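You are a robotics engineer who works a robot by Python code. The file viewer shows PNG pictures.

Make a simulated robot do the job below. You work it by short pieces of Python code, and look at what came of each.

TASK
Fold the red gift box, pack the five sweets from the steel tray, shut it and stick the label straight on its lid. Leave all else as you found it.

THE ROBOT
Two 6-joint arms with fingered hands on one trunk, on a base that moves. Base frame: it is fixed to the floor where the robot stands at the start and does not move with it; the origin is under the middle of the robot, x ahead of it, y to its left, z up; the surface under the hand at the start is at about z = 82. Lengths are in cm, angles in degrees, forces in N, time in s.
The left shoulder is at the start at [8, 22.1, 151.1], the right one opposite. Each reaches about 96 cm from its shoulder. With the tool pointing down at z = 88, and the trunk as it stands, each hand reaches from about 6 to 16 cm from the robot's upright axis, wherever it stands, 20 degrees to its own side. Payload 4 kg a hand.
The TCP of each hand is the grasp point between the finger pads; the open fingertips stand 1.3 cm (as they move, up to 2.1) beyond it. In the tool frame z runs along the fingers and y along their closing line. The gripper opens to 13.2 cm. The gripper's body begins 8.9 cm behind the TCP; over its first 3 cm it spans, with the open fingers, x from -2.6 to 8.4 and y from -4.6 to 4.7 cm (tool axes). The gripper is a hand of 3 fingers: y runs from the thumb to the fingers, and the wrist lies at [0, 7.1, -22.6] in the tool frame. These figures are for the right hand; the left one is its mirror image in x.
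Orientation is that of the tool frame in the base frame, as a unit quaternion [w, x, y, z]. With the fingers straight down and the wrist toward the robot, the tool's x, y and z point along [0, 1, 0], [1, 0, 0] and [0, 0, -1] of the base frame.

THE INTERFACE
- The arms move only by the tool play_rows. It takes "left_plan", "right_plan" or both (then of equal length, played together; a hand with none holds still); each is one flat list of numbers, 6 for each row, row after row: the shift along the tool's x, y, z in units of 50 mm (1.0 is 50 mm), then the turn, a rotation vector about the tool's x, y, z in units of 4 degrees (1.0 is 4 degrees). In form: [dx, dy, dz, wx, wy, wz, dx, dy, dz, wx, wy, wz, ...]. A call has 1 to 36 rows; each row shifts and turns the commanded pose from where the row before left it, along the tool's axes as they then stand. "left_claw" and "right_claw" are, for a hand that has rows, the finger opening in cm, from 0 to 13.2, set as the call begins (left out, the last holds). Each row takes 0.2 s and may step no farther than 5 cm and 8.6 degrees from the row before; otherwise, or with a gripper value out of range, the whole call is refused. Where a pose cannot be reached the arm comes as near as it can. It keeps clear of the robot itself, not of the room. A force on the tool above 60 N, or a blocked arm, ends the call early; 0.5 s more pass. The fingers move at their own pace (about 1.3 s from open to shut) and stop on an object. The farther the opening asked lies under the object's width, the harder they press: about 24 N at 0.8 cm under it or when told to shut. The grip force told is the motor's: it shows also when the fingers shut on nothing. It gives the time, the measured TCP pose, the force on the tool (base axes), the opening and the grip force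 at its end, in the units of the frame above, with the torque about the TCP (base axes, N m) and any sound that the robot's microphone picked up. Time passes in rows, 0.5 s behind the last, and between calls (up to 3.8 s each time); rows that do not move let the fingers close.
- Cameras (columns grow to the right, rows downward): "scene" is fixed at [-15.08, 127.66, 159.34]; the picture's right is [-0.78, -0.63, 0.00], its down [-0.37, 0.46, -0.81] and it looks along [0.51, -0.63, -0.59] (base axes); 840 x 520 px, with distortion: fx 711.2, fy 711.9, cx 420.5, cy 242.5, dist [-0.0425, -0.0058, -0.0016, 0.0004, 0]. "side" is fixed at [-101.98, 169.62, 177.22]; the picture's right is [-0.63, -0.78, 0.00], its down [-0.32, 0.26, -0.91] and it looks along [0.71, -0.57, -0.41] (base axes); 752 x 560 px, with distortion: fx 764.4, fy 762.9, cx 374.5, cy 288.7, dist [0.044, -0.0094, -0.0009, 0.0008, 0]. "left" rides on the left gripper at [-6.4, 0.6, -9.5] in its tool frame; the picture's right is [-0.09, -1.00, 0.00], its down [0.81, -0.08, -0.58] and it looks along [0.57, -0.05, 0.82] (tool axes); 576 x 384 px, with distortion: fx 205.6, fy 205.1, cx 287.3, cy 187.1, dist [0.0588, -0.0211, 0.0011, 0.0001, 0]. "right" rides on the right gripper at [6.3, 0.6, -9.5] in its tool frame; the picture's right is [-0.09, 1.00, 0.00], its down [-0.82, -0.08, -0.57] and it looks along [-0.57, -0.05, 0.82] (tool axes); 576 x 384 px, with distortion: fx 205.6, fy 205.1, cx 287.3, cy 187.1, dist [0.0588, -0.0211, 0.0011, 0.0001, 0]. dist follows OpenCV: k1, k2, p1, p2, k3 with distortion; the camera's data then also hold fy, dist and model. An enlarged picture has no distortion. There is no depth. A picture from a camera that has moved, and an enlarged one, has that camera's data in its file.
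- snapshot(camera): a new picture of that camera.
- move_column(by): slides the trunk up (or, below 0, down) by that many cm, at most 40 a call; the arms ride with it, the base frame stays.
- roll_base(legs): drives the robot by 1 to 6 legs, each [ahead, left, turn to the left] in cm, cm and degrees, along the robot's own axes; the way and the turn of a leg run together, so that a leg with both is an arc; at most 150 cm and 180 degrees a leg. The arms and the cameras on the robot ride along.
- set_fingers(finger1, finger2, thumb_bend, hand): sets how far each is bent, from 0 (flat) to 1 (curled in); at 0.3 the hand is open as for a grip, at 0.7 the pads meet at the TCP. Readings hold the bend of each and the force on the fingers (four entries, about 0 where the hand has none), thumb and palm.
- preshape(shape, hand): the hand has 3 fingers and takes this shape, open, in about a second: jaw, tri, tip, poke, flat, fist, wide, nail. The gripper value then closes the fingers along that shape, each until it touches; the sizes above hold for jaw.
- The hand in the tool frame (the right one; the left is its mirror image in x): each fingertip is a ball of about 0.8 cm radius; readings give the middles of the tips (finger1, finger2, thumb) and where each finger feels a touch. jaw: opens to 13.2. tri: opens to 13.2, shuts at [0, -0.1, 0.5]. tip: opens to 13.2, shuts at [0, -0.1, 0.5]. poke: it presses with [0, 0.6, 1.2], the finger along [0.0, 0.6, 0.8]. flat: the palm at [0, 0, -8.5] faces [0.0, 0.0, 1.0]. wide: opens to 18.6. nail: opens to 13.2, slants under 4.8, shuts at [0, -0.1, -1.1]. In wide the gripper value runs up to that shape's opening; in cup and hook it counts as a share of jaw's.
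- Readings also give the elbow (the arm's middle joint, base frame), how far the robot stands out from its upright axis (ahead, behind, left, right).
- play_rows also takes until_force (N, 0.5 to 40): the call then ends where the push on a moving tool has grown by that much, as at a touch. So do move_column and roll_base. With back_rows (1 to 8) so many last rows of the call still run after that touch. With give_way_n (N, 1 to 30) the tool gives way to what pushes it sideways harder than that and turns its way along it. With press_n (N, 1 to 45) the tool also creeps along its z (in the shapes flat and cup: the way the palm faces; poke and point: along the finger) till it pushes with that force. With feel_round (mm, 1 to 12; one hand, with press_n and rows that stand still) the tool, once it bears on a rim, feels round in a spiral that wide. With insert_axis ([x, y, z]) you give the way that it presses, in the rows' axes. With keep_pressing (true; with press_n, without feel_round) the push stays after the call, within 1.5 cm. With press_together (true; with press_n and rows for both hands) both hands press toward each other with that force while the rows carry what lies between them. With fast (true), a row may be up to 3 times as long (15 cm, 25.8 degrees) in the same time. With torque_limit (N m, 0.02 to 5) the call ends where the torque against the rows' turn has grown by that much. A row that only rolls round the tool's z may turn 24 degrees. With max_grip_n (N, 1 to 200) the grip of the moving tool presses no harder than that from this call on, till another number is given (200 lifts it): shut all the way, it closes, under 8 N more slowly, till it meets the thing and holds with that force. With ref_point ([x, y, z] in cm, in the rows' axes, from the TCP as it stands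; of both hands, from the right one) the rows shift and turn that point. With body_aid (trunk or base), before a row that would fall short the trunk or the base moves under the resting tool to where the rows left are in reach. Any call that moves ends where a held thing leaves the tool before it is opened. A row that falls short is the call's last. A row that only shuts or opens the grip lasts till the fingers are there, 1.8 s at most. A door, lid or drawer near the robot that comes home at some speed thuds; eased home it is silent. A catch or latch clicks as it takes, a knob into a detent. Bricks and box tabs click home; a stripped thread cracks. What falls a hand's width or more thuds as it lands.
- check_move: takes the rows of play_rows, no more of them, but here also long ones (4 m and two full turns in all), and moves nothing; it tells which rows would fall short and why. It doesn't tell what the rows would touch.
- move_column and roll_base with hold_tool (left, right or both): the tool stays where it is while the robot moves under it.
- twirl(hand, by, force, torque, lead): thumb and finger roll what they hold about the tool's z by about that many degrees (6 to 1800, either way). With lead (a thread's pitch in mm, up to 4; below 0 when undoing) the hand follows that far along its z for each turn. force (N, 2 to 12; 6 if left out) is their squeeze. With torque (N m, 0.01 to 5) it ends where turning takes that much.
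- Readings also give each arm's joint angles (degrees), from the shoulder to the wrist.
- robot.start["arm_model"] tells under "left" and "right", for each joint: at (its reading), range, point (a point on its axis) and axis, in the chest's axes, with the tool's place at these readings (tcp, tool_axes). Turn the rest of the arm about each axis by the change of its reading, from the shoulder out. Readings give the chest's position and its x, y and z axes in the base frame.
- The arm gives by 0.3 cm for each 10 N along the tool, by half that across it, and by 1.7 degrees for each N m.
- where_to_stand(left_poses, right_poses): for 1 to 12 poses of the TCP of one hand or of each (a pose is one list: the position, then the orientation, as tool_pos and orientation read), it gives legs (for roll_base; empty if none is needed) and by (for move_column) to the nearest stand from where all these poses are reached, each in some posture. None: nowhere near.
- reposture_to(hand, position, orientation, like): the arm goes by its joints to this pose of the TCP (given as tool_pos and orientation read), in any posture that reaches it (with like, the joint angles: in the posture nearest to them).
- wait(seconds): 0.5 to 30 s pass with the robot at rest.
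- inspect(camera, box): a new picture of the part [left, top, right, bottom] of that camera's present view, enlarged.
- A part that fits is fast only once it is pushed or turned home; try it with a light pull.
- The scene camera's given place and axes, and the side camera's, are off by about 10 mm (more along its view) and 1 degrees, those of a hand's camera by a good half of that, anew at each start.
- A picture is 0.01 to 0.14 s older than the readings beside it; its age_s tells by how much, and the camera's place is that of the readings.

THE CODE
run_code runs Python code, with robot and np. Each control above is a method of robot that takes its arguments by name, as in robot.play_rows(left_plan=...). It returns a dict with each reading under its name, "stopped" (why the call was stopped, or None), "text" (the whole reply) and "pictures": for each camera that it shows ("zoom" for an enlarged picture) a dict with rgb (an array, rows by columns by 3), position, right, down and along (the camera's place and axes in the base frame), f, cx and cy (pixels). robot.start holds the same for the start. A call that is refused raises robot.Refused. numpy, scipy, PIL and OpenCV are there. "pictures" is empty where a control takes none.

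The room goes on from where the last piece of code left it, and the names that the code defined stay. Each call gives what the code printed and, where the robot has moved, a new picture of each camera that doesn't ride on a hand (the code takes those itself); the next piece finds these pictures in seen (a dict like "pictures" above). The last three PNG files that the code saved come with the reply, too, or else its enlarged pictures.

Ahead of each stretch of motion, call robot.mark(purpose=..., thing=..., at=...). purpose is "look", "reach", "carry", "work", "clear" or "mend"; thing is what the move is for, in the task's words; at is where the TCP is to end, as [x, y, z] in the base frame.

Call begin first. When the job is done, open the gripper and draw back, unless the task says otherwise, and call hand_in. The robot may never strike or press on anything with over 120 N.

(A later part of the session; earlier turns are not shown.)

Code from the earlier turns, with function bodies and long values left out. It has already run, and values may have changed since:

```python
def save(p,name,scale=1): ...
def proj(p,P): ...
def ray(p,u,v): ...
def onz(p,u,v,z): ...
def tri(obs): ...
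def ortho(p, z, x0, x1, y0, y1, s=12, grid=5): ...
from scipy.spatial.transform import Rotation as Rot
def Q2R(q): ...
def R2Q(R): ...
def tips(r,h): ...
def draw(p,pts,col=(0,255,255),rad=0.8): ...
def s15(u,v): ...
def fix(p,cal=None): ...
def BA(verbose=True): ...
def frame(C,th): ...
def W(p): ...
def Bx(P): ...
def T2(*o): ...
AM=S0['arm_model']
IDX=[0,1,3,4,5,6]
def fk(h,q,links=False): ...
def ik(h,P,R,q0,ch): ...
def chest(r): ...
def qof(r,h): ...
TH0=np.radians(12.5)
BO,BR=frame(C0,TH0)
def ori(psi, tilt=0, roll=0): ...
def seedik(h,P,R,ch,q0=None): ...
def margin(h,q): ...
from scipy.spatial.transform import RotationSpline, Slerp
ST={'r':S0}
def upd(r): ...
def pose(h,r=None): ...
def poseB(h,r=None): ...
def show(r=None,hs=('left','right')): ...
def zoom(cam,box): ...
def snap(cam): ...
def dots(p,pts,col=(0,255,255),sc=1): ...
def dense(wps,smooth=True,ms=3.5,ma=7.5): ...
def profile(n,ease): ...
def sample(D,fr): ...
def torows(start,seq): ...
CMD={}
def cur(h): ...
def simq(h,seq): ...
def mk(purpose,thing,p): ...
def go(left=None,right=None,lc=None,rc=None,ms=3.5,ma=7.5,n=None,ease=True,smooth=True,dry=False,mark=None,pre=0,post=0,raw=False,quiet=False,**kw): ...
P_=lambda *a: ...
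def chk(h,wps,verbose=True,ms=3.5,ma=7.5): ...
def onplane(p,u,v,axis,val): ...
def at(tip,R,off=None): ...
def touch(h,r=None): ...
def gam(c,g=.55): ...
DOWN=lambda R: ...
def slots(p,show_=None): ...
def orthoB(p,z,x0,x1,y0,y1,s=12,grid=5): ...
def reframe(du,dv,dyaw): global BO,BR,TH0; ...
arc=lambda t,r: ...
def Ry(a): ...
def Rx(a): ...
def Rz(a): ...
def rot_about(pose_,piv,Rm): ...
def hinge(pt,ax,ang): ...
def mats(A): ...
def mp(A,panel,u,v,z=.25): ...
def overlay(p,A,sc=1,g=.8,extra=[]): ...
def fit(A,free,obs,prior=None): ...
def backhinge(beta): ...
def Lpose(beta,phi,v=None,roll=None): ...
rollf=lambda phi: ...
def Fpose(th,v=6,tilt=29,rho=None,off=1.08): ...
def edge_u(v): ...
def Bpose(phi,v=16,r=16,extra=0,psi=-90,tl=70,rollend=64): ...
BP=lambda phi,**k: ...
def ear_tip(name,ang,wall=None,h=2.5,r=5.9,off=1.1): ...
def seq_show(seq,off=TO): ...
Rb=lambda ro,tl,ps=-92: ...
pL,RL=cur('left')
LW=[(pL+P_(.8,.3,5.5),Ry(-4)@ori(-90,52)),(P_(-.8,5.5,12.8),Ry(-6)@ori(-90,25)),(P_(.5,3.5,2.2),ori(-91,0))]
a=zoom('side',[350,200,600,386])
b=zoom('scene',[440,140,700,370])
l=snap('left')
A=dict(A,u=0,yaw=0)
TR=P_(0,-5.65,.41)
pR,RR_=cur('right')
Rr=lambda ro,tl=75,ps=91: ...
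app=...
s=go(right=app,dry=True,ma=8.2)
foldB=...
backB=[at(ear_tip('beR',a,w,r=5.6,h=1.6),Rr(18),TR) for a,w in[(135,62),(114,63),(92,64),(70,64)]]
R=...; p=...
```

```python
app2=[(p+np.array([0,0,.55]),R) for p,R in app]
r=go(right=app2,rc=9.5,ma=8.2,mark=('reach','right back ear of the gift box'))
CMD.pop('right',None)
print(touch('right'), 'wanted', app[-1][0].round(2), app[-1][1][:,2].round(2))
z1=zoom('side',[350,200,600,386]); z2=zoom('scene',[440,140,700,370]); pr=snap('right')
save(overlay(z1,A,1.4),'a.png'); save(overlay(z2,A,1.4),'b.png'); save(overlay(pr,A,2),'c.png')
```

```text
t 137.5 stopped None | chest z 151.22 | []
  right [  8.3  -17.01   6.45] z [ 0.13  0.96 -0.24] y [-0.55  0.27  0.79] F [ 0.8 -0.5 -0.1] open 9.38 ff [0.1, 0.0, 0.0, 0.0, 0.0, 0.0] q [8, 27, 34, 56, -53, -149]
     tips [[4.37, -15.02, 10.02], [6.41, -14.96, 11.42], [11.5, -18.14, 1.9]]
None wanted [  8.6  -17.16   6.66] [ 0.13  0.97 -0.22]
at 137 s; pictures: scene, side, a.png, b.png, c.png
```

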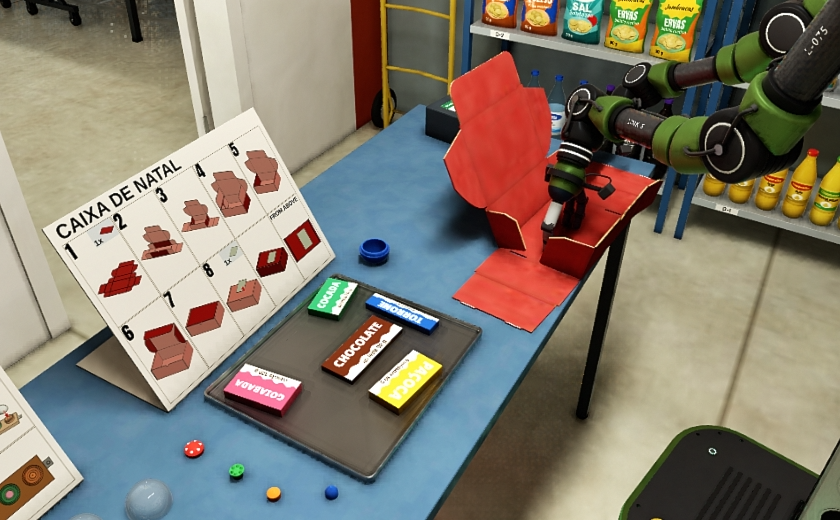

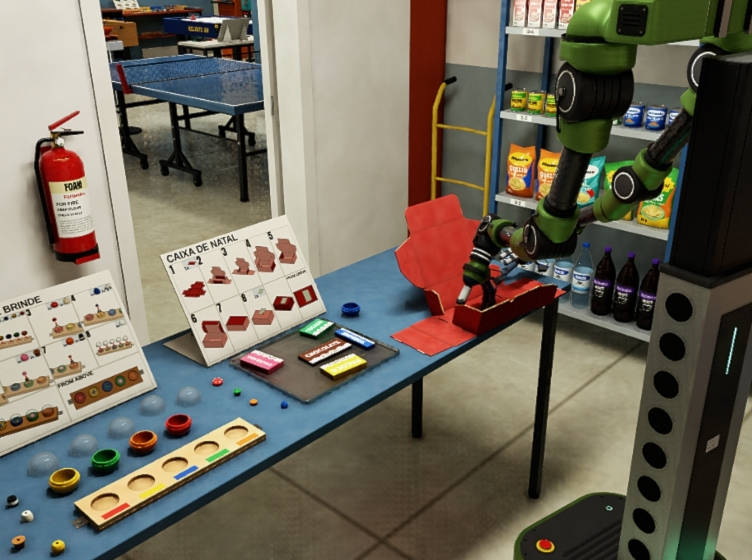

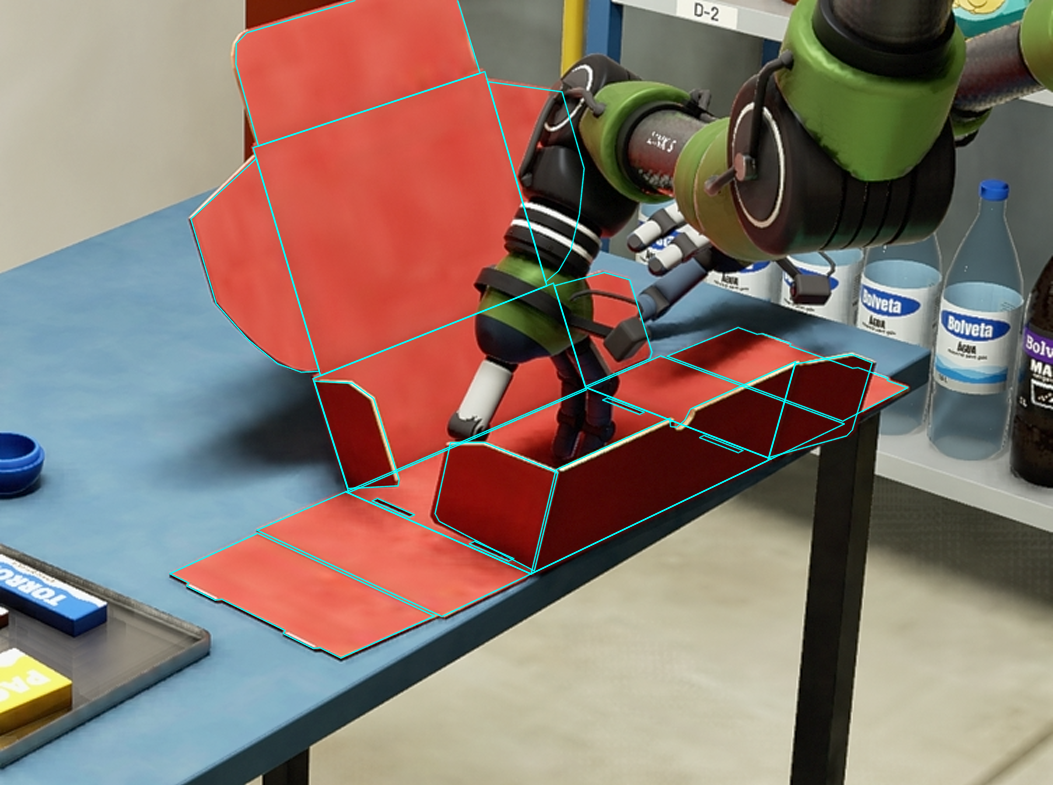

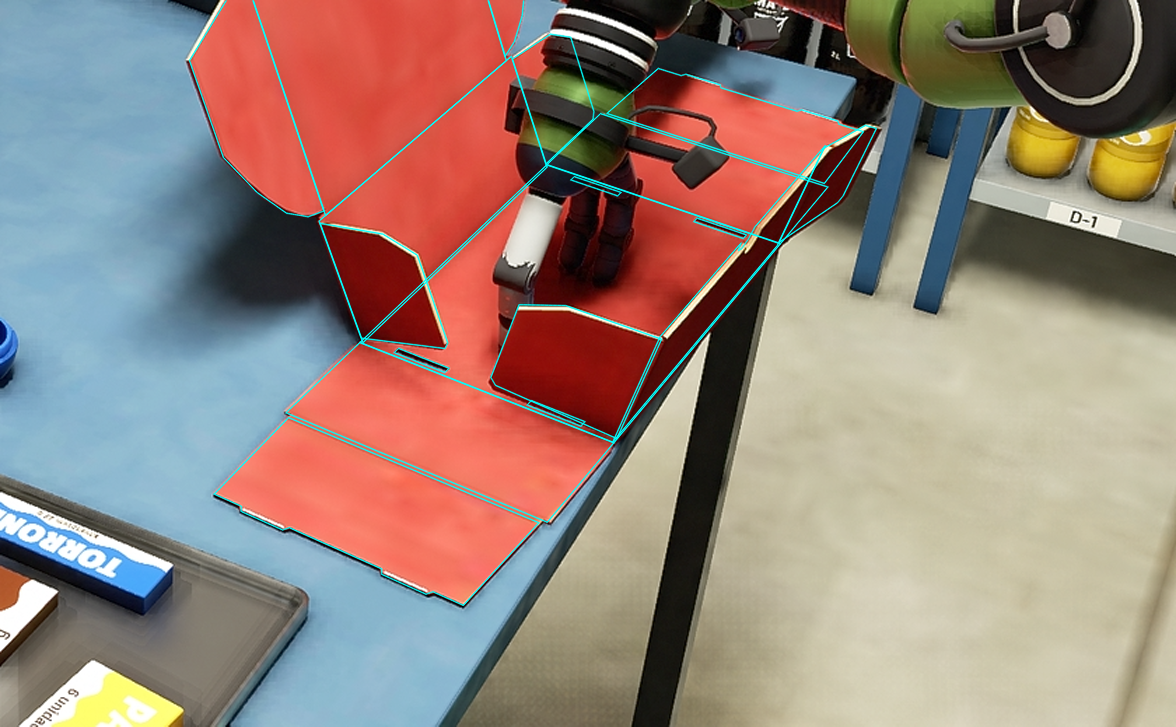

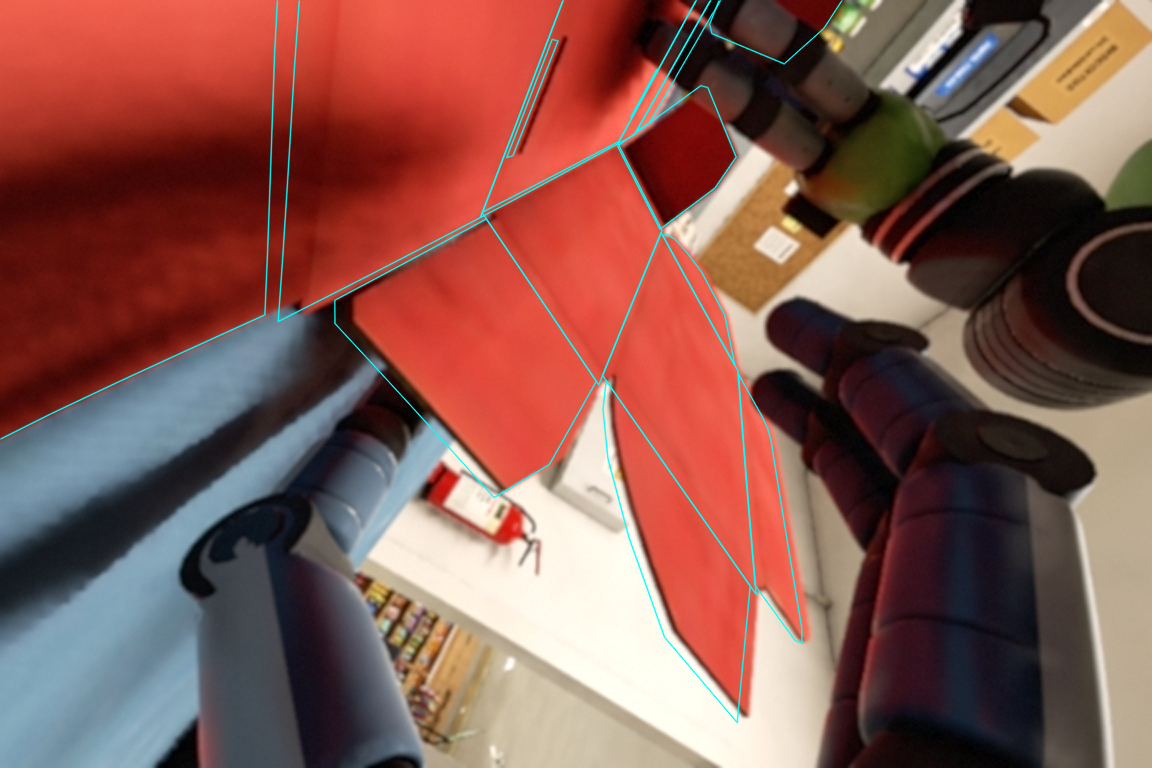

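```python
r=go(right=foldB+[foldB[-1]]*3+backB,raw=True,mark=('work','right back ear of the gift box'))
print(touch('right')); show(r,['left'])
z1=zoom('side',[350,200,600,386]); z2=zoom('scene',[440,140,700,370]); pr=snap('right'); pl=snap('left')
B=dict(A,beR=75)
save(overlay(z1,B,1.4),'a.png'); save(overlay(pl,B,2),'b.png'); save(overlay(pr,B,2),'c.png')
```

```text
t 142.2 stopped None | chest z 151.22 | []
  right [  2.89 -14.32   9.1 ] z [ 0.07  0.96 -0.25] y [-0.3   0.26  0.92] F [-0.3  0.2  0.2] open 9.34 ff [0.1, 0.0, 0.0, 0.0, 0.1, 0.1] q [5, 16, 59, 40, -71, -121]
     tips [[0.19, -12.36, 13.69], [2.54, -12.34, 14.44], [4.54, -15.37, 3.88]]
None
t 142.2 stopped None | chest z 151.22 | []
  left [-0.05  3.45  1.74] z [ 0.01 -0.01 -1.  ] y [ 0.   -1.    0.01] F [-4.   1.7 18. ] open 8.51 ff [5.8, 5.5, 0.0, 0.1, 6.1, 0.1] q [-23, 14, 66, -34, -100, -60]
     tips [[-1.28, -1.63, 1.28], [1.16, -1.57, 1.24], [-0.04, 8.63, 1.28]]
at 142 s; pictures: scene, side, a.png, b.png, c.png
```

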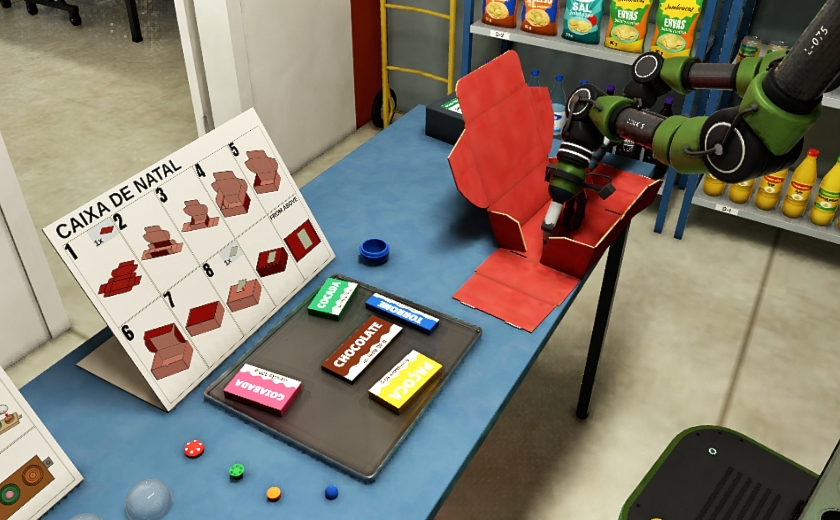

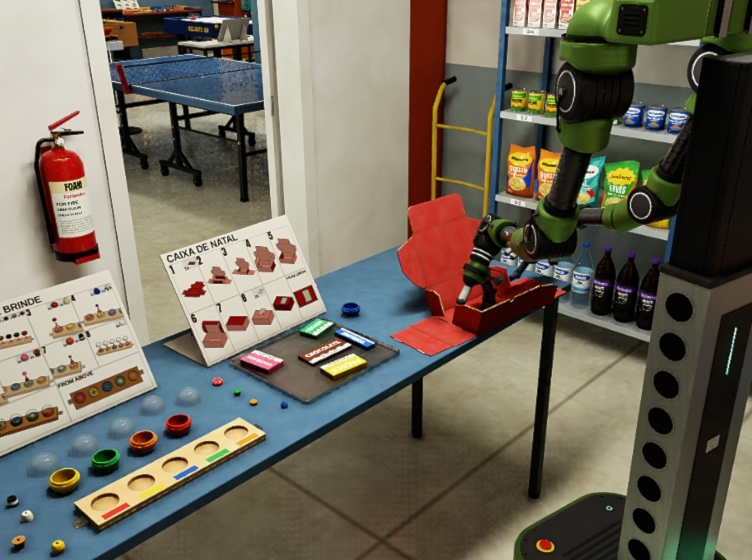

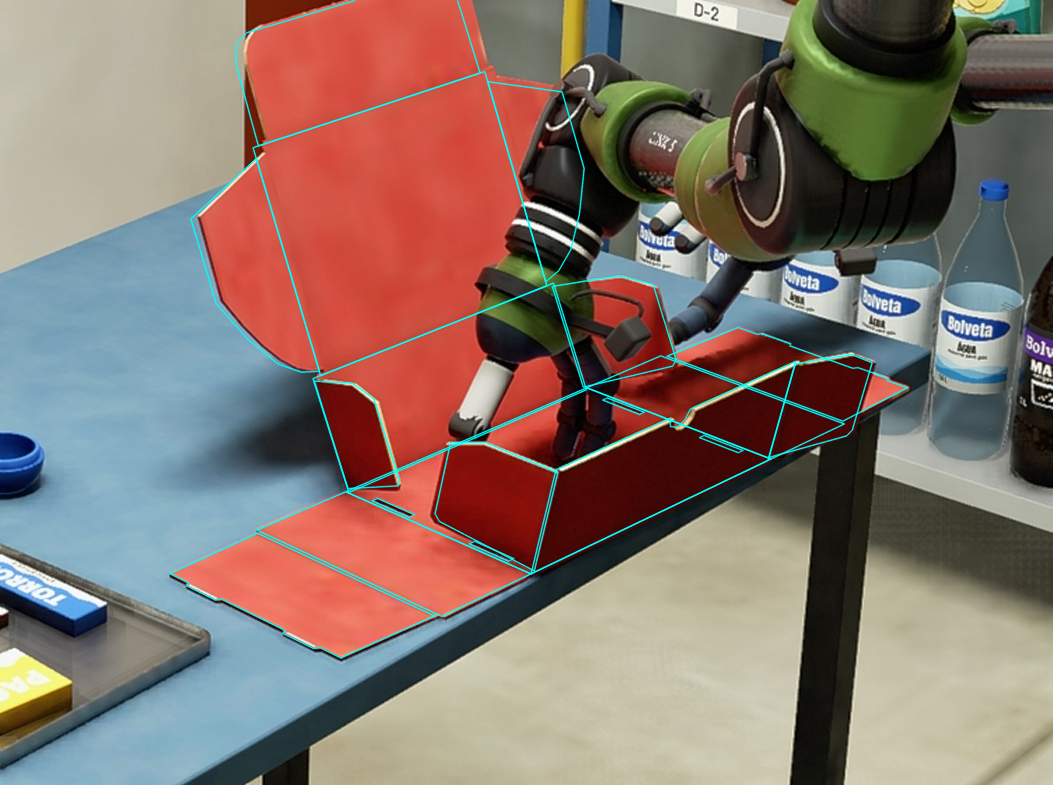

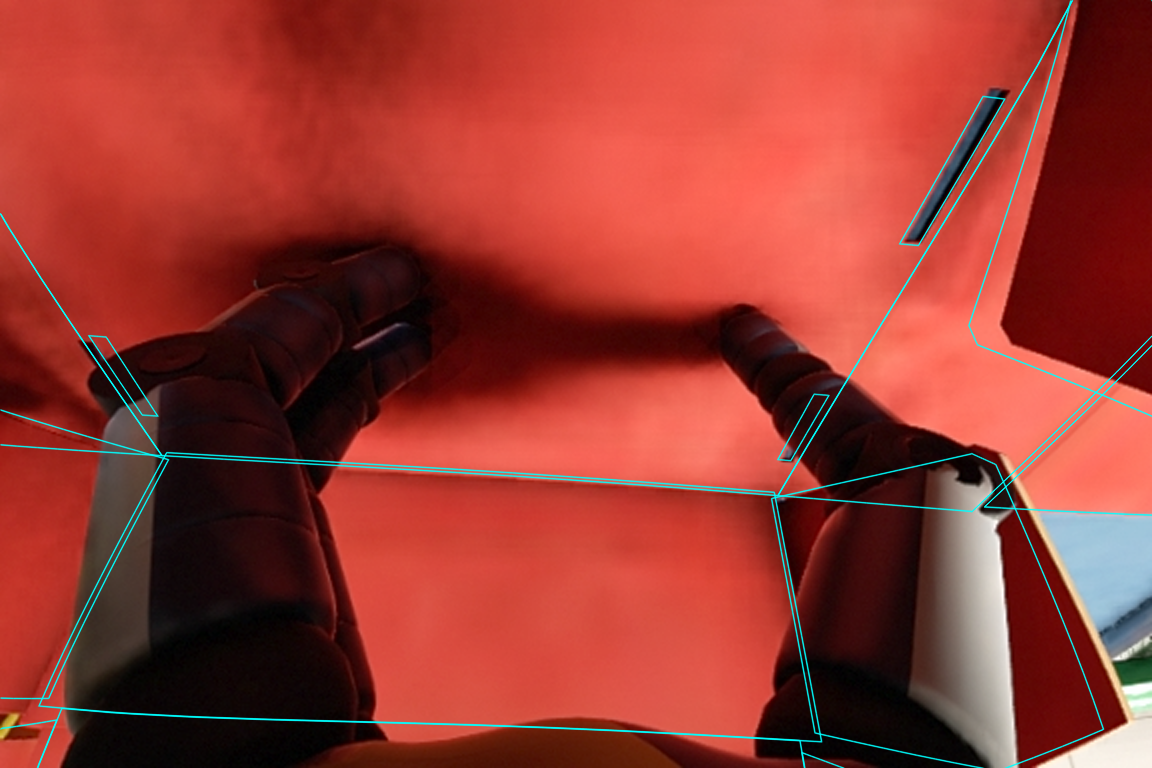

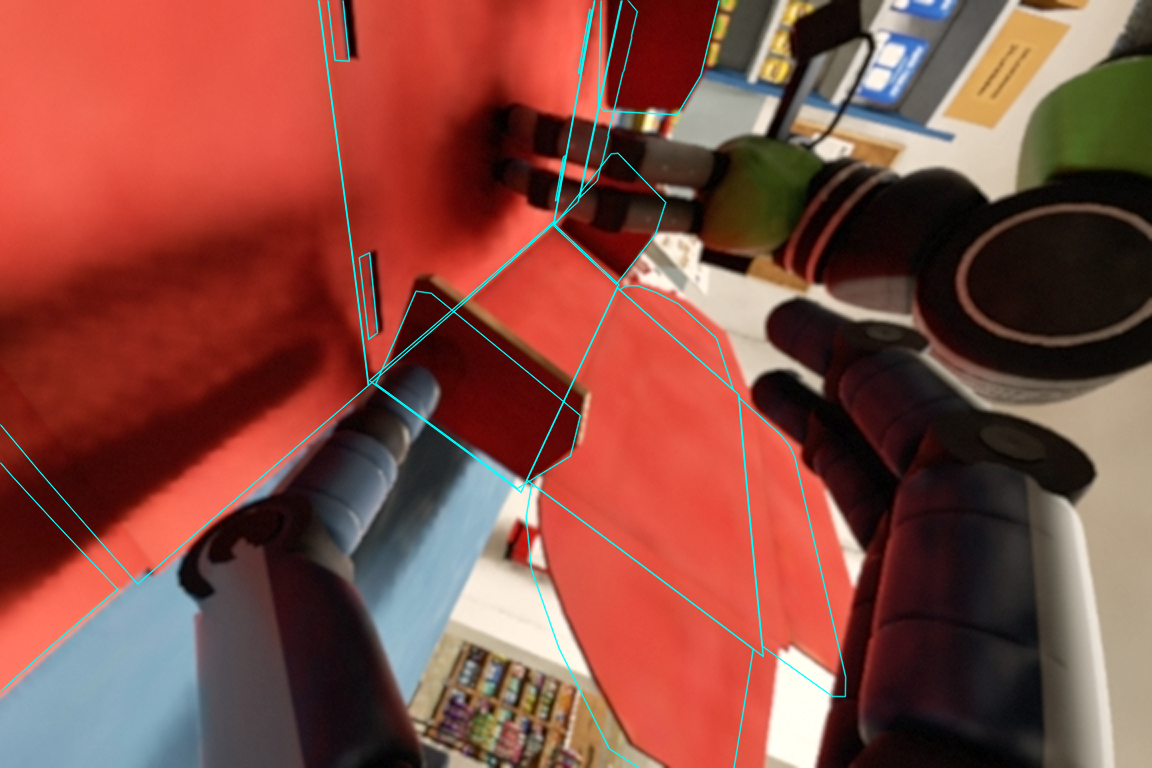

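```python
A['beR']=78;A['back']=66
Rf=ori(90,75,3)
pts=[(0,-20,3.8),(-5.5,-23.6,3.2),(-10.5,-23.6,2.8),(-12.2,-21.2,2.3)]
p0=ear_tip('feR',-10,79,h=2.0,r=5.9,off=1.9);print(p0)
R0=cur('right')[1]
sl=Slerp([0,1],Rot.from_matrix([R0,Rf]))
appF=[at(p,sl(min(1,(i+1)/3)).as_matrix(),TR) for i,p in enumerate(pts)]+[at(p0,Rf,TR)]
angs=[2,20,42,64,86,106,124,138,146,149]
foldF=[at(ear_tip('feR',a,79-(3 if a>120 else 0),h=np.interp(a,[0,90,149],[2.0,1.4,1.4]),r=5.9,off=1.1),Rf,TR) for a in angs]
backF=[at(ear_tip('feR',a,78,h=1.6,r=5.9,off=1.1),Rf,TR) for a in (134,112,90,70)]
for p,R in foldF+backF: print((p+R@TR).round(2))
chk('right',appF+foldF)
```

```text
[-11.37407556 -17.81043421   1.53573659]
[ -9.41 -18.26   1.9 ]
[ -7.54 -18.25   2.15]
[ -5.41 -17.45   2.41]
[ -3.72 -15.91   2.59]
[ -2.72 -13.84   2.63]
[ -2.55 -11.76   2.64]
[-3.15 -9.94  2.82]
[-3.86 -8.68  2.64]
[-4.4  -8.05  2.5 ]
[-4.63 -7.84  2.45]
[-3.58 -9.02  2.73]
[ -2.73 -11.14   2.91]
[ -2.71 -13.43   2.92]
[ -3.43 -15.38   2.76]
13 every row is in reach
    end [  -4.   10.   65.   35.  -82. -102.    0.]
at 142 s; pictures: scene, side
```

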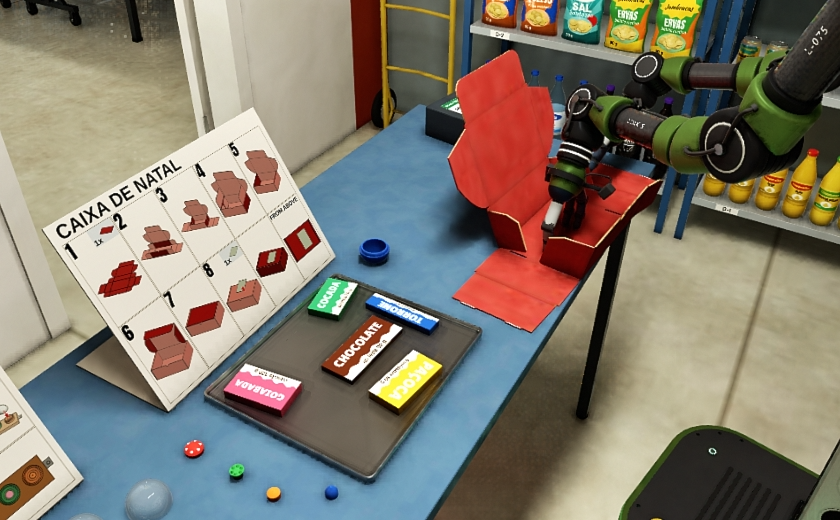

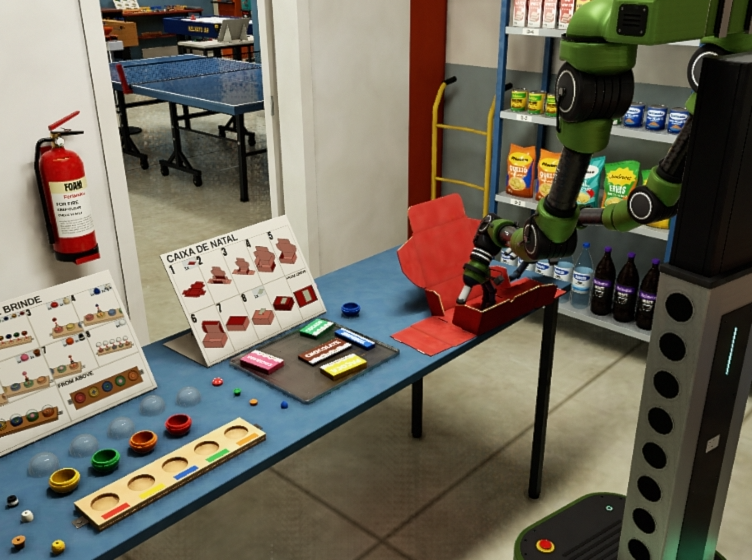

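```python
angs=[2,20,42,64,86,106,123,136,143,146]
foldF=[at(ear_tip('feR',a,79-(3 if a>120 else 0),h=np.interp(a,[0,90,149],[2.0,1.4,1.4]),r=5.9,off=1.1),Rf,TR) for a in angs]
r=go(right=appF,ms=3.2,mark=('reach','right front ear of the gift box'))
print(touch('right'))
z1=zoom('side',[350,200,600,386]); pr=snap('right')
save(overlay(z1,A,1.4),'a.png'); save(overlay(pr,A,2),'c.png')
```

```text
t 144.7 stopped None | chest z 151.1 | []
  right [-11.4  -16.62   6.96] z [-0.05  0.96 -0.26] y [0.   0.26 0.97] F [0.7 0.3 0.3] open 9.34 ff [0.1, 0.0, 0.0, 0.0, 0.1, 0.0] q [12, 2, 74, 32, -91, -115]
     tips [[-12.55, -14.71, 12.18], [-10.08, -14.61, 12.13], [-11.5, -17.67, 1.48]]
None
at 145 s; pictures: scene, side, a.png, c.png
```

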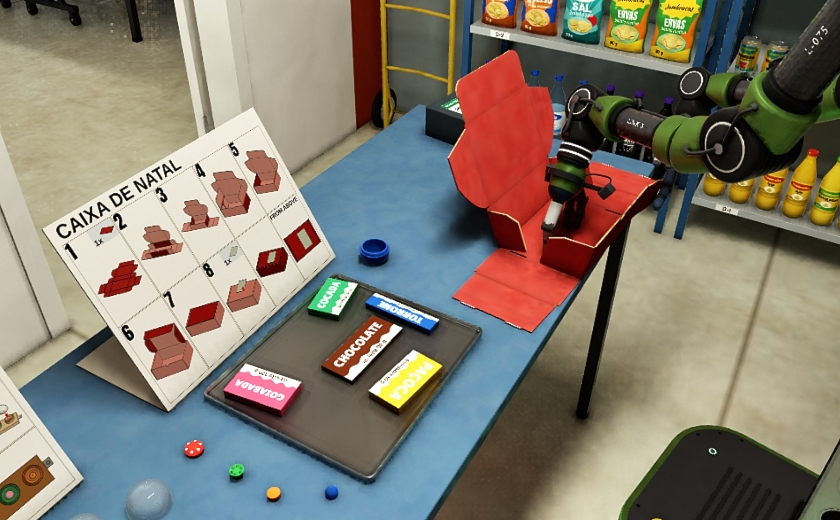

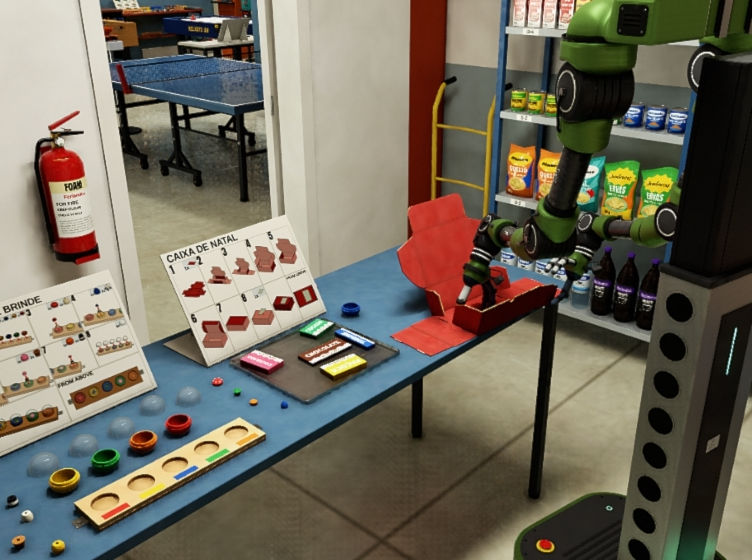

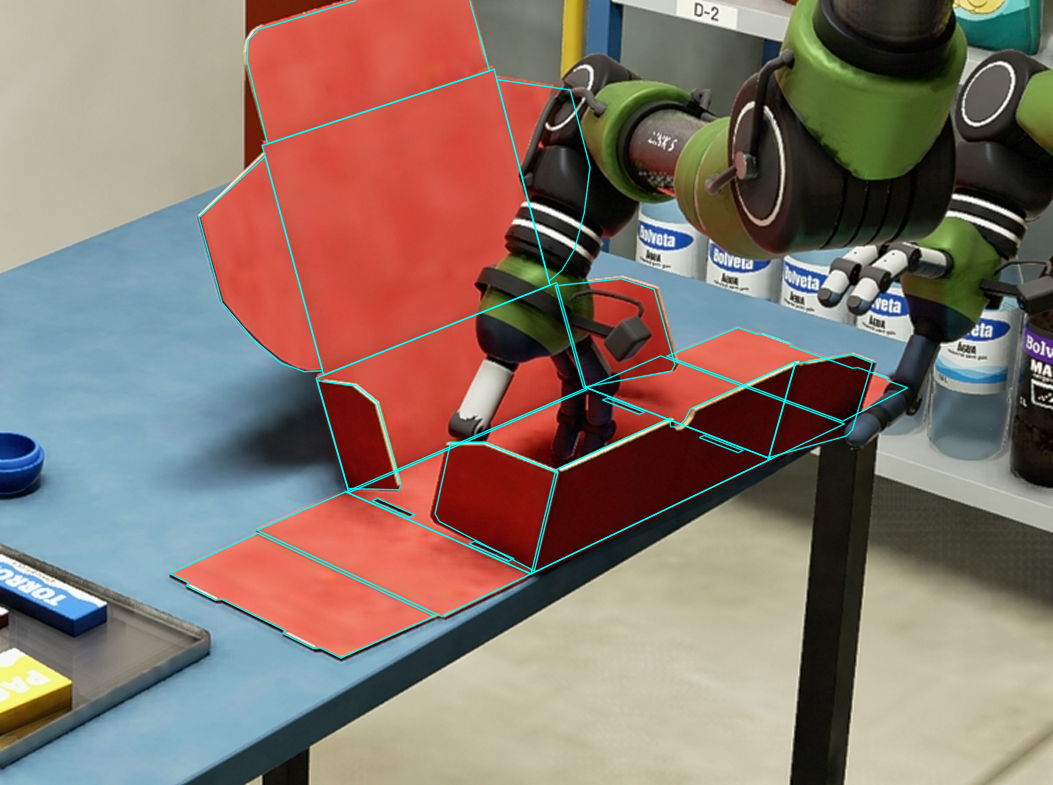

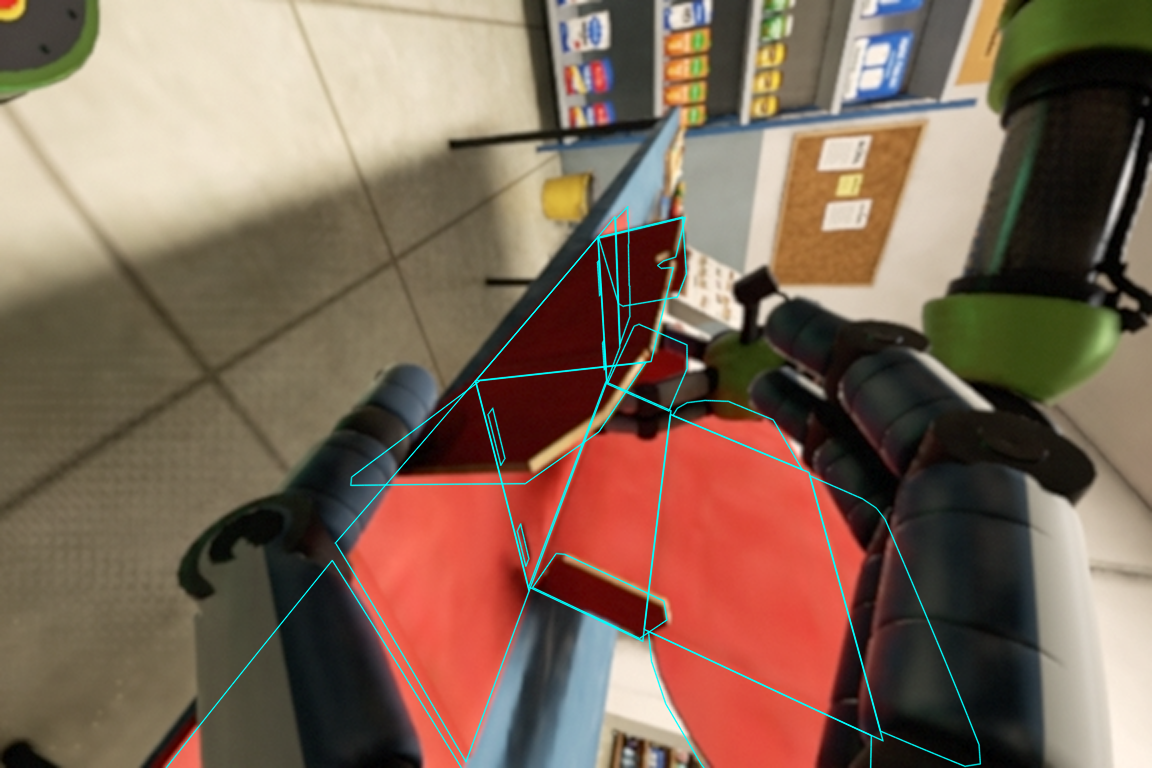

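```python
foldF[0]=(foldF[0][0]+[0,0,.25],Rf);foldF[1]=(foldF[1][0]+[0,0,.1],Rf)
r=go(right=foldF+[foldF[-1]]*3+backF,raw=True,mark=('work','right front ear of the gift box'))
print(touch('right')); show(r,['left'])
z1=zoom('side',[350,200,600,386]); z2=zoom('scene',[440,140,700,370]); pr=snap('right')
B=dict(A,feR=78)
save(overlay(z1,B,1.4),'a.png'); save(overlay(z2,B,1.4),'b.png'); save(overlay(pr,B,2),'c.png')
```

```text
t 148.8 stopped None | chest z 151.22 | []
  right [ -3.33 -14.4    8.21] z [-0.05  0.96 -0.26] y [0.   0.26 0.97] F [-0.1  0.4  0.2] open 9.49 ff [0.0, 0.0, 0.1, 0.0, 0.1, 0.0] q [6, 13, 62, 33, -87, -110]
     tips [[-4.47, -12.49, 13.43], [-2.0, -12.38, 13.38], [-3.41, -15.52, 2.64]]
None
t 148.8 stopped None | chest z 151.22 | []
  left [-0.02  3.43  1.75] z [ 0.   -0.01 -1.  ] y [ 0.01 -1.    0.01] F [-3.6  1.2 15.9] open 8.56 ff [9.3, 2.7, 0.0, 0.0, 5.2, 0.1] q [-23, 14, 66, -34, -100, -60]
     tips [[-1.23, -1.66, 1.31], [1.17, -1.64, 1.26], [-0.03, 8.6, 1.28]]
at 149 s; pictures: scene, side, a.png, b.png, c.png
```

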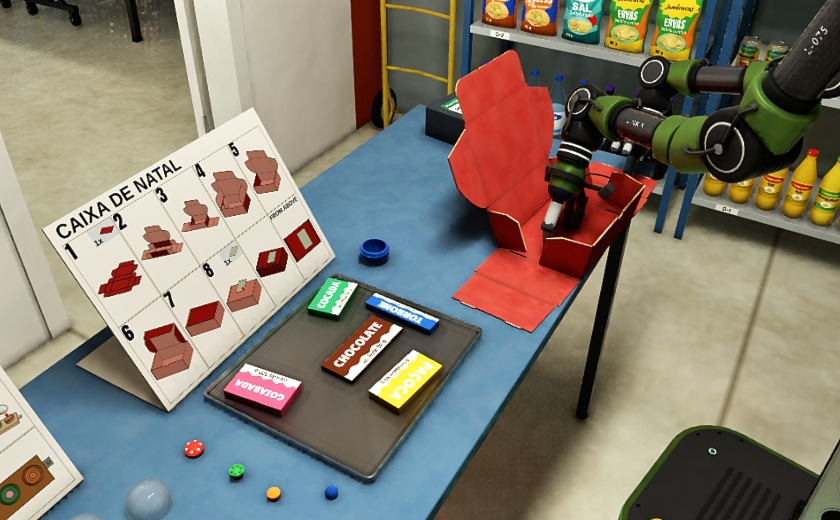

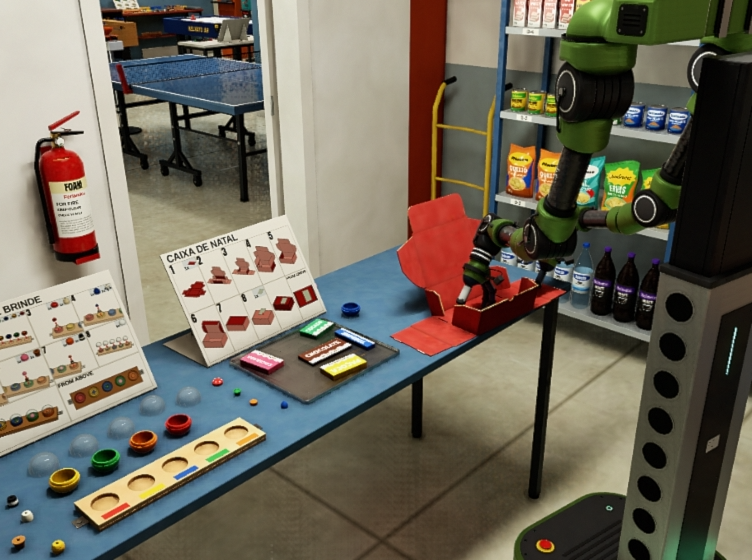

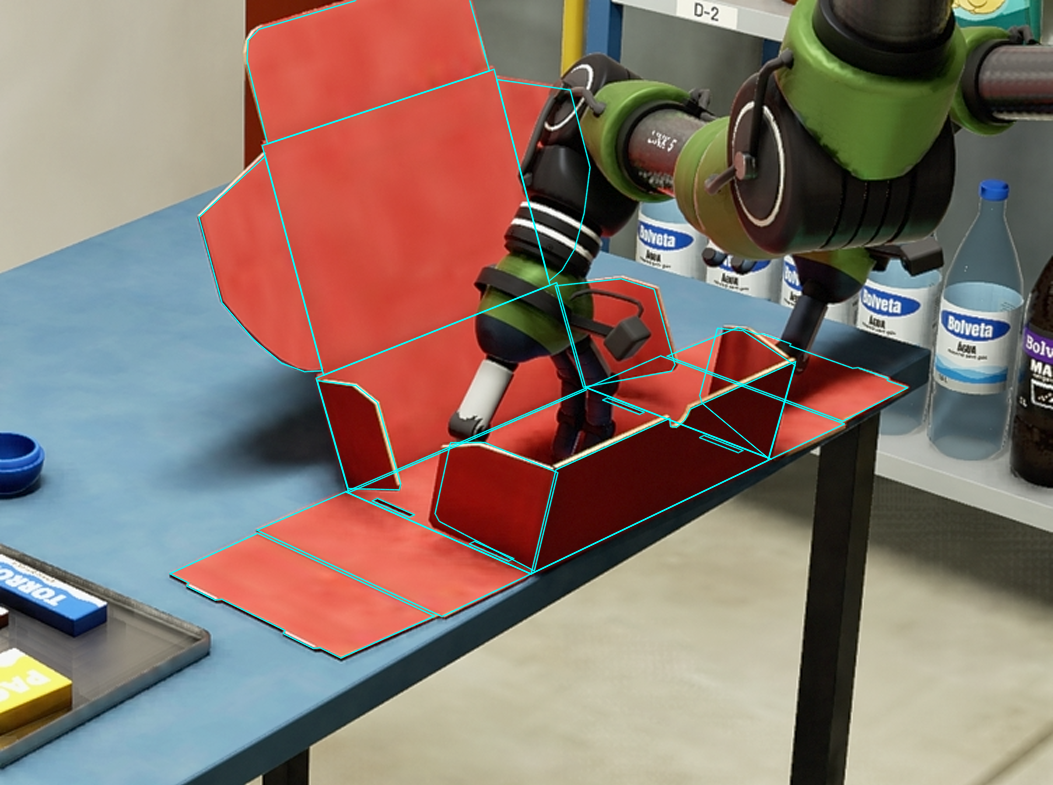

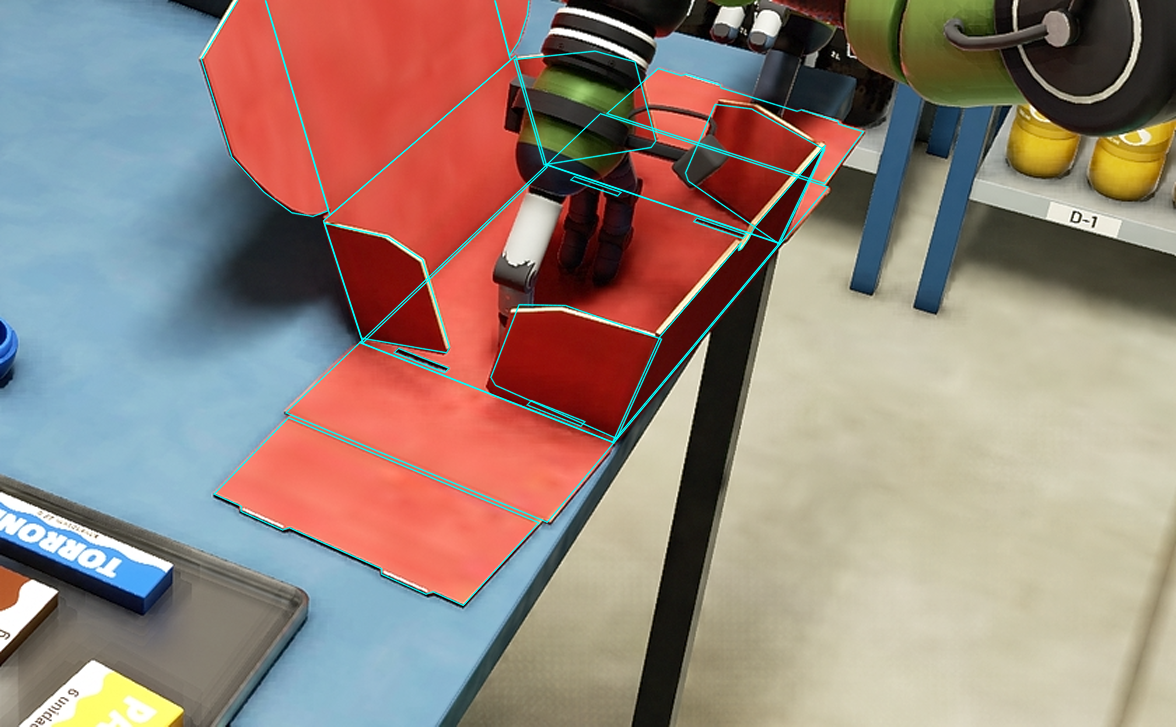

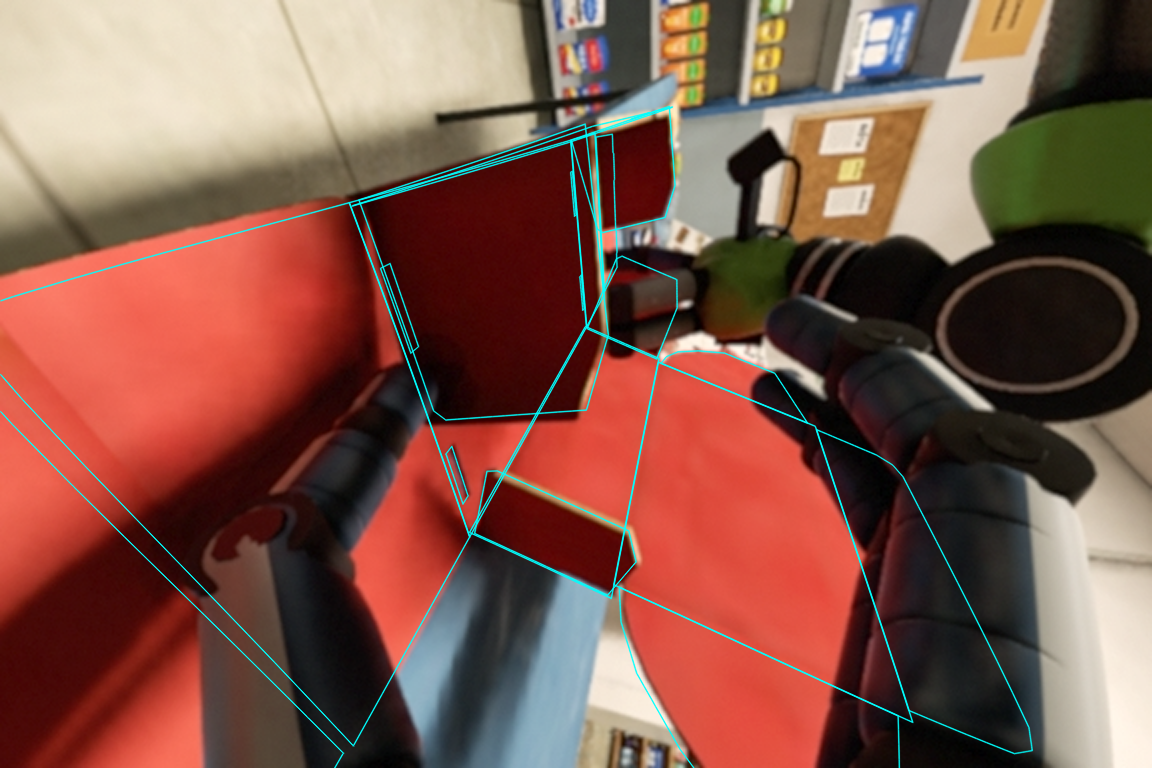

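```python
A.update(front=81,feL=79,feR=76)
for h in('left','right'): print(h,[AM[h]['range'][j] for j in IDX])
print('shelf foot',onz(fix(seen['scene']|{'cam':'scene'}),655,232,0), onz(fix(seen['scene']|{'cam':'scene'}),679,237,0))
print('leg',Bx(onz(fix(seen['scene']|{'cam':'scene'}),582,417,0)))
def ikpath(h,wps,dz=0,dx=0,q0=None,n=6):
    q=qof(ST['r'],h) if q0 is None else q0;cp,cR=chest(ST['r']);ch=(cp+[0,0,dz]+cR[:,0]*dx,cR);out=[];prev=cur(h)
    for p,R in wps:
        sl=Slerp([0,1],Rot.from_matrix([prev[1],R]))
        for t in np.linspace(0,1,n+1)[1:]:
            q,e=ik(h,W(prev[0]+(p-prev[0])*t),BR@sl(t).as_matrix(),q,ch)
        prev=(p,R);out.append(list(q)+[e*10])
    return np.array(out)
FO=np.array([0,3.0,.48])   # middle of the two fingertips at opening 4.4
def Rfin(s,z,tilt,u=0,yaw=0): return at((u,-s,z),Rz(yaw)@ori(90,tilt),FO)
Rw=[Rfin(32,6,80,-8),Rfin(27.3,-2.2,80,-7.7),Rfin(22.55,10.6,80),Rfin(13.5,14.4,80),Rfin(10.5,13.8,55),Rfin(8.6,11.7,33),Rfin(8,9.5,21),Rfin(7.6,3.9,0),Rfin(11,2.4,0)]
for dz in(0,-6,-10,-14):
    print('dz',dz);print(ikpath('right',Rw,dz).round().astype(int))
# thumb outline in the tool frame from the hand picture
q=fix(pr);p0,R0=pose('right')
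for nm,(x,y) in dict(tip=(408,388),dj=(367,432),kn=(258,545),low=(290,760)).items():
    d=R0.T@ray(q,x/2,y/2);o=R0.T@(q['position']-p0);print(nm,(o+d*((0.5 if nm!='tip' else 0)-o[0])/d[0]).round(2))
```

```text
left [[-107.0, 107.0], [-66.0, 124.0], [2.0, 147.0], [-164.0, 164.0], [-115.0, 115.0], [-172.0, 172.0]]
right [[-107.0, 107.0], [-66.0, 124.0], [2.0, 147.0], [-164.0, 164.0], [-115.0, 115.0], [-172.0, 172.0]]
shelf foot [  53.86493779 -115.36118974    0.        ] [  44.92299734 -118.1055688     0.        ]
leg [ -1.57669205 -31.89541106 -81.94      ]
dz 0
[[  31   38    6   31  -73 -145   10]
 [  26   33    6   33  -65 -143   52]
 [  17   48   -8   40  -65 -139    0]
 [   6   61  -34   52  -52 -146    0]
 [  -4   76  -55   36  -26 -126    0]
 [ -16   80  -59  -18  -23  -64    0]
 [ -22   78  -56  -35  -33  -43    0]
 [ -32   67  -36  -43  -59  -33    0]
 [ -28   65  -36  -46  -56  -33    0]]
dz -6
[[  31   21   48   30  -96 -132    0]
 [  26   34    9   34  -71 -142   12]
 [  17   63  -32   43  -59 -146    0]
 [   6   72  -49   55  -50 -150    0]
 [  -4   85  -65   37  -25 -127    0]
 [ -16   89  -68  -18  -23  -64    0]
 [ -22   87  -65  -36  -33  -43    0]
 [ -32   77  -49  -44  -57  -31    0]
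 [ -28   76  -50  -48  -54  -31    0]]
dz -10
[[  31   18   61   31 -103 -127    0]
 [  26   21   40   33  -86 -133    0]
 [  17   19   66   37 -101 -111    0]
 [   6   14   80   40 -102  -98    0]
 [  -4   13   95   16 -108  -88    0]
 [ -16   14   97   -8 -113  -84    0]
 [ -22   16   94  -20 -114  -83    0]
 [ -32   19   80  -39 -113  -77    0]
 [ -28   17   81  -40 -110  -79    0]]
dz -14
[[  31   16   70   32 -110 -123    0]
 [  26   16   55   33  -95 -127    0]
 [  17   18   74   38 -107 -107    0]
 [   6   14   87   41 -107  -93    0]
 [  -4   14  100   16 -114  -86    0]
 [ -16   16  102   -8 -119  -85    0]
 [ -22   17   99  -21 -120  -85    0]
 [ -32   20   86  -41 -118  -81    0]
 [ -28   17   87  -41 -115  -83    0]]
tip [ 0.   -5.62  0.43]
dj [ 0.5  -5.63 -2.02]
kn [ 0.5  -6.4  -4.95]
low [ 0.5  -4.03 -7.97]
at 149 s; pictures: none, as the robot has not moved
```

```python
def Lori(gam_,beta,tw,flip=False):
    # points toward -v, yawed to +u by gam_, pitched down by beta; tw raises the +u side
    g,b=np.radians([gam_,beta]);z=np.array([np.sin(g)*np.cos(b),-np.cos(g)*np.cos(b),-np.sin(b)])
    y=np.array([np.cos(g),np.sin(g),0]);x=np.cross(y,z)
    up=-x if x[2]<0 else x
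    y=y*np.cos(np.radians(tw))+up*np.sin(np.radians(tw))
    if flip:y=-y
    return np.stack([np.cross(y,z),y,z],1)
for dz in(-8,):
  for flip in(False,True):
    for g in(0,10,20,30):
        R=Lori(g,15,14 if not flip else -10,flip)
        w=[(P_(0,6,12),ori(-90,20)),(P_(0,13,12),R),(P_(-.5,12.5,8.5),R)]
        print(dz,flip,g,ikpath('left',w,dz)[1:].round().astype(int).tolist())
def Rfin(s,z,tilt,u=0,lean=0):
    R=ori(90,tilt);R=R@Rot.from_euler('y',-lean,degrees=True).as_matrix()
    return at((u,-s,z),R,FO)
print(Rfin(0,0,0,0,10)[1][:,2],Rfin(0,0,80,0,10)[1][:,2])
Rw=[Rfin(32,6,78,-8,10),Rfin(27.3,-2.2,78,-7.7,10),Rfin(22.55,10.6,80,0,8),Rfin(13.5,14.4,80,0,8),Rfin(10.5,13.8,55,0,8),Rfin(8.6,11.7,33,0,8),Rfin(8,9.5,21,0,8),Rfin(7.6,3.9,0,0,8),Rfin(11,2.4,0,0,8)]
for dz in(-7,-8.5):
    print('dz',dz);print(ikpath('right',Rw,dz).round().astype(int))
```

```text
-8 False 0 [[25, 19, 64, 47, -140, -40, 0], [24, 20, 57, 43, -135, -46, 0]]
-8 False 10 [[27, 13, 72, 55, -135, -30, 0], [27, 14, 66, 51, -131, -36, 0]]
-8 False 20 [[29, 7, 80, 61, -130, -22, 0], [29, 7, 74, 57, -126, -28, 0]]
-8 False 30 [[31, 1, 87, 65, -123, -16, 0], [30, 1, 81, 62, -120, -22, 0]]
-8 True 0 [[32, -2, 90, 72, -73, -179, 0], [31, -2, 84, 74, -71, -184, 0]]
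-8 True 10 [[32, -8, 96, 71, -64, -175, 0], [31, -8, 90, 74, -62, -181, 0]]
-8 True 20 [[31, -14, 102, 69, -54, -171, 0], [30, -14, 96, 73, -51, -178, 0]]
-8 True 30 [[28, -19, 106, 66, -41, -166, 0], [27, -19, 100, 73, -38, -174, 0]]
[ 1.73648178e-01 -1.06328842e-17 -9.84807753e-01] [ 0.17364818  0.96984631 -0.17101007]
dz -7
[[  34   13   64   33  -96 -124    0]
 [  28   16   43   35  -79 -130    0]
 [  18   15   67   38  -94 -109    0]
 [   7    9   82   40  -93  -95    0]
 [  -4    7   97   15  -98  -84    0]
 [ -16    9  100   -8 -103  -78    0]
 [ -23   10   96  -21 -105  -75    0]
 [ -33   14   81  -40 -106  -68    0]
 [ -30   12   82  -40 -102  -70    0]]
dz -8.5
[[  34   12   68   33  -98 -122    0]
 [  28   14   49   35  -82 -127    0]
 [  18   14   70   39  -96 -107    0]
 [   7    9   84   40  -95  -94    0]
 [  -4    7   99   15 -101  -83    0]
 [ -16    9  102   -9 -106  -78    0]
 [ -23   11   98  -21 -107  -76    0]
 [ -33   14   84  -41 -108  -70    0]
 [ -30   12   85  -41 -104  -72    0]]
at 149 s; pictures: none, as the robot has not moved
```

```python
w=[Rfin(20.5,11.3,76,-4.5,2),Rfin(27,9.2,78,-9.8,8),Rfin(28.6,6.3,78,-10.7,10)]
r=go(right=w,rc=4.4,mark=('reach','right side wall of the gift box'))
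print(r['right_fingertips'])
mk('reach','right side wall of the gift box',w[-1][0]-[0,0,8.5])
r=upd(robot.move_column(by=-8.5,hold_tool='left'));CMD.clear();show(r)
z1=zoom('side',[380,200,630,386]); pr=snap('right')
save(overlay(z1,A,1.4),'a.png'); save(overlay(pr,A,2),'c.png')
```

```text
t 151.1 stopped None | chest z 151.22 | []
  right [-10.9  -29.64   3.17] z [ 0.18  0.96 -0.21] y [-0.    0.21  0.98] F [0.4 0.5 1.1] open 4.52 ff [0.1, 0.0, 0.1, 0.0, 0.1, 0.0] q [33, 10, 54, 34, -85, -129]
     tips [[-12.0, -28.38, 5.99], [-9.67, -28.78, 6.08], [-10.78, -29.93, 0.12]]
[[1.19, 3.02, 0.44], [-1.17, 3.03, 0.45], [-0.05, -3.04, 0.37]]
t 153.2 stopped None | chest z 142.82 | []
  left [-0.01  3.31  1.78] z [ 0.01 -0.01 -1.  ] y [ 0.   -1.    0.01] F [-1.6  1.1 17.8] open 8.49 ff [6.1, 5.7, 0.1, 0.0, 6.2, 0.0] q [-23, 12, 83, -37, -112, -69]
     tips [[-1.22, -1.66, 1.35], [1.25, -1.7, 1.23], [-0.04, 8.41, 1.3]]
  right [-10.98 -29.64  -5.25] z [ 0.18  0.96 -0.21] y [0.   0.21 0.98] F [0.3 0.5 0. ] open 4.52 ff [0.0, 0.0, 0.1, 0.0, 0.0, 0.0] q [33, 10, 54, 34, -84, -130]
     tips [[-12.07, -28.37, -2.43], [-9.75, -28.77, -2.34], [-10.87, -29.92, -8.3]]
at 153 s; pictures: scene, side, a.png, c.png
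```

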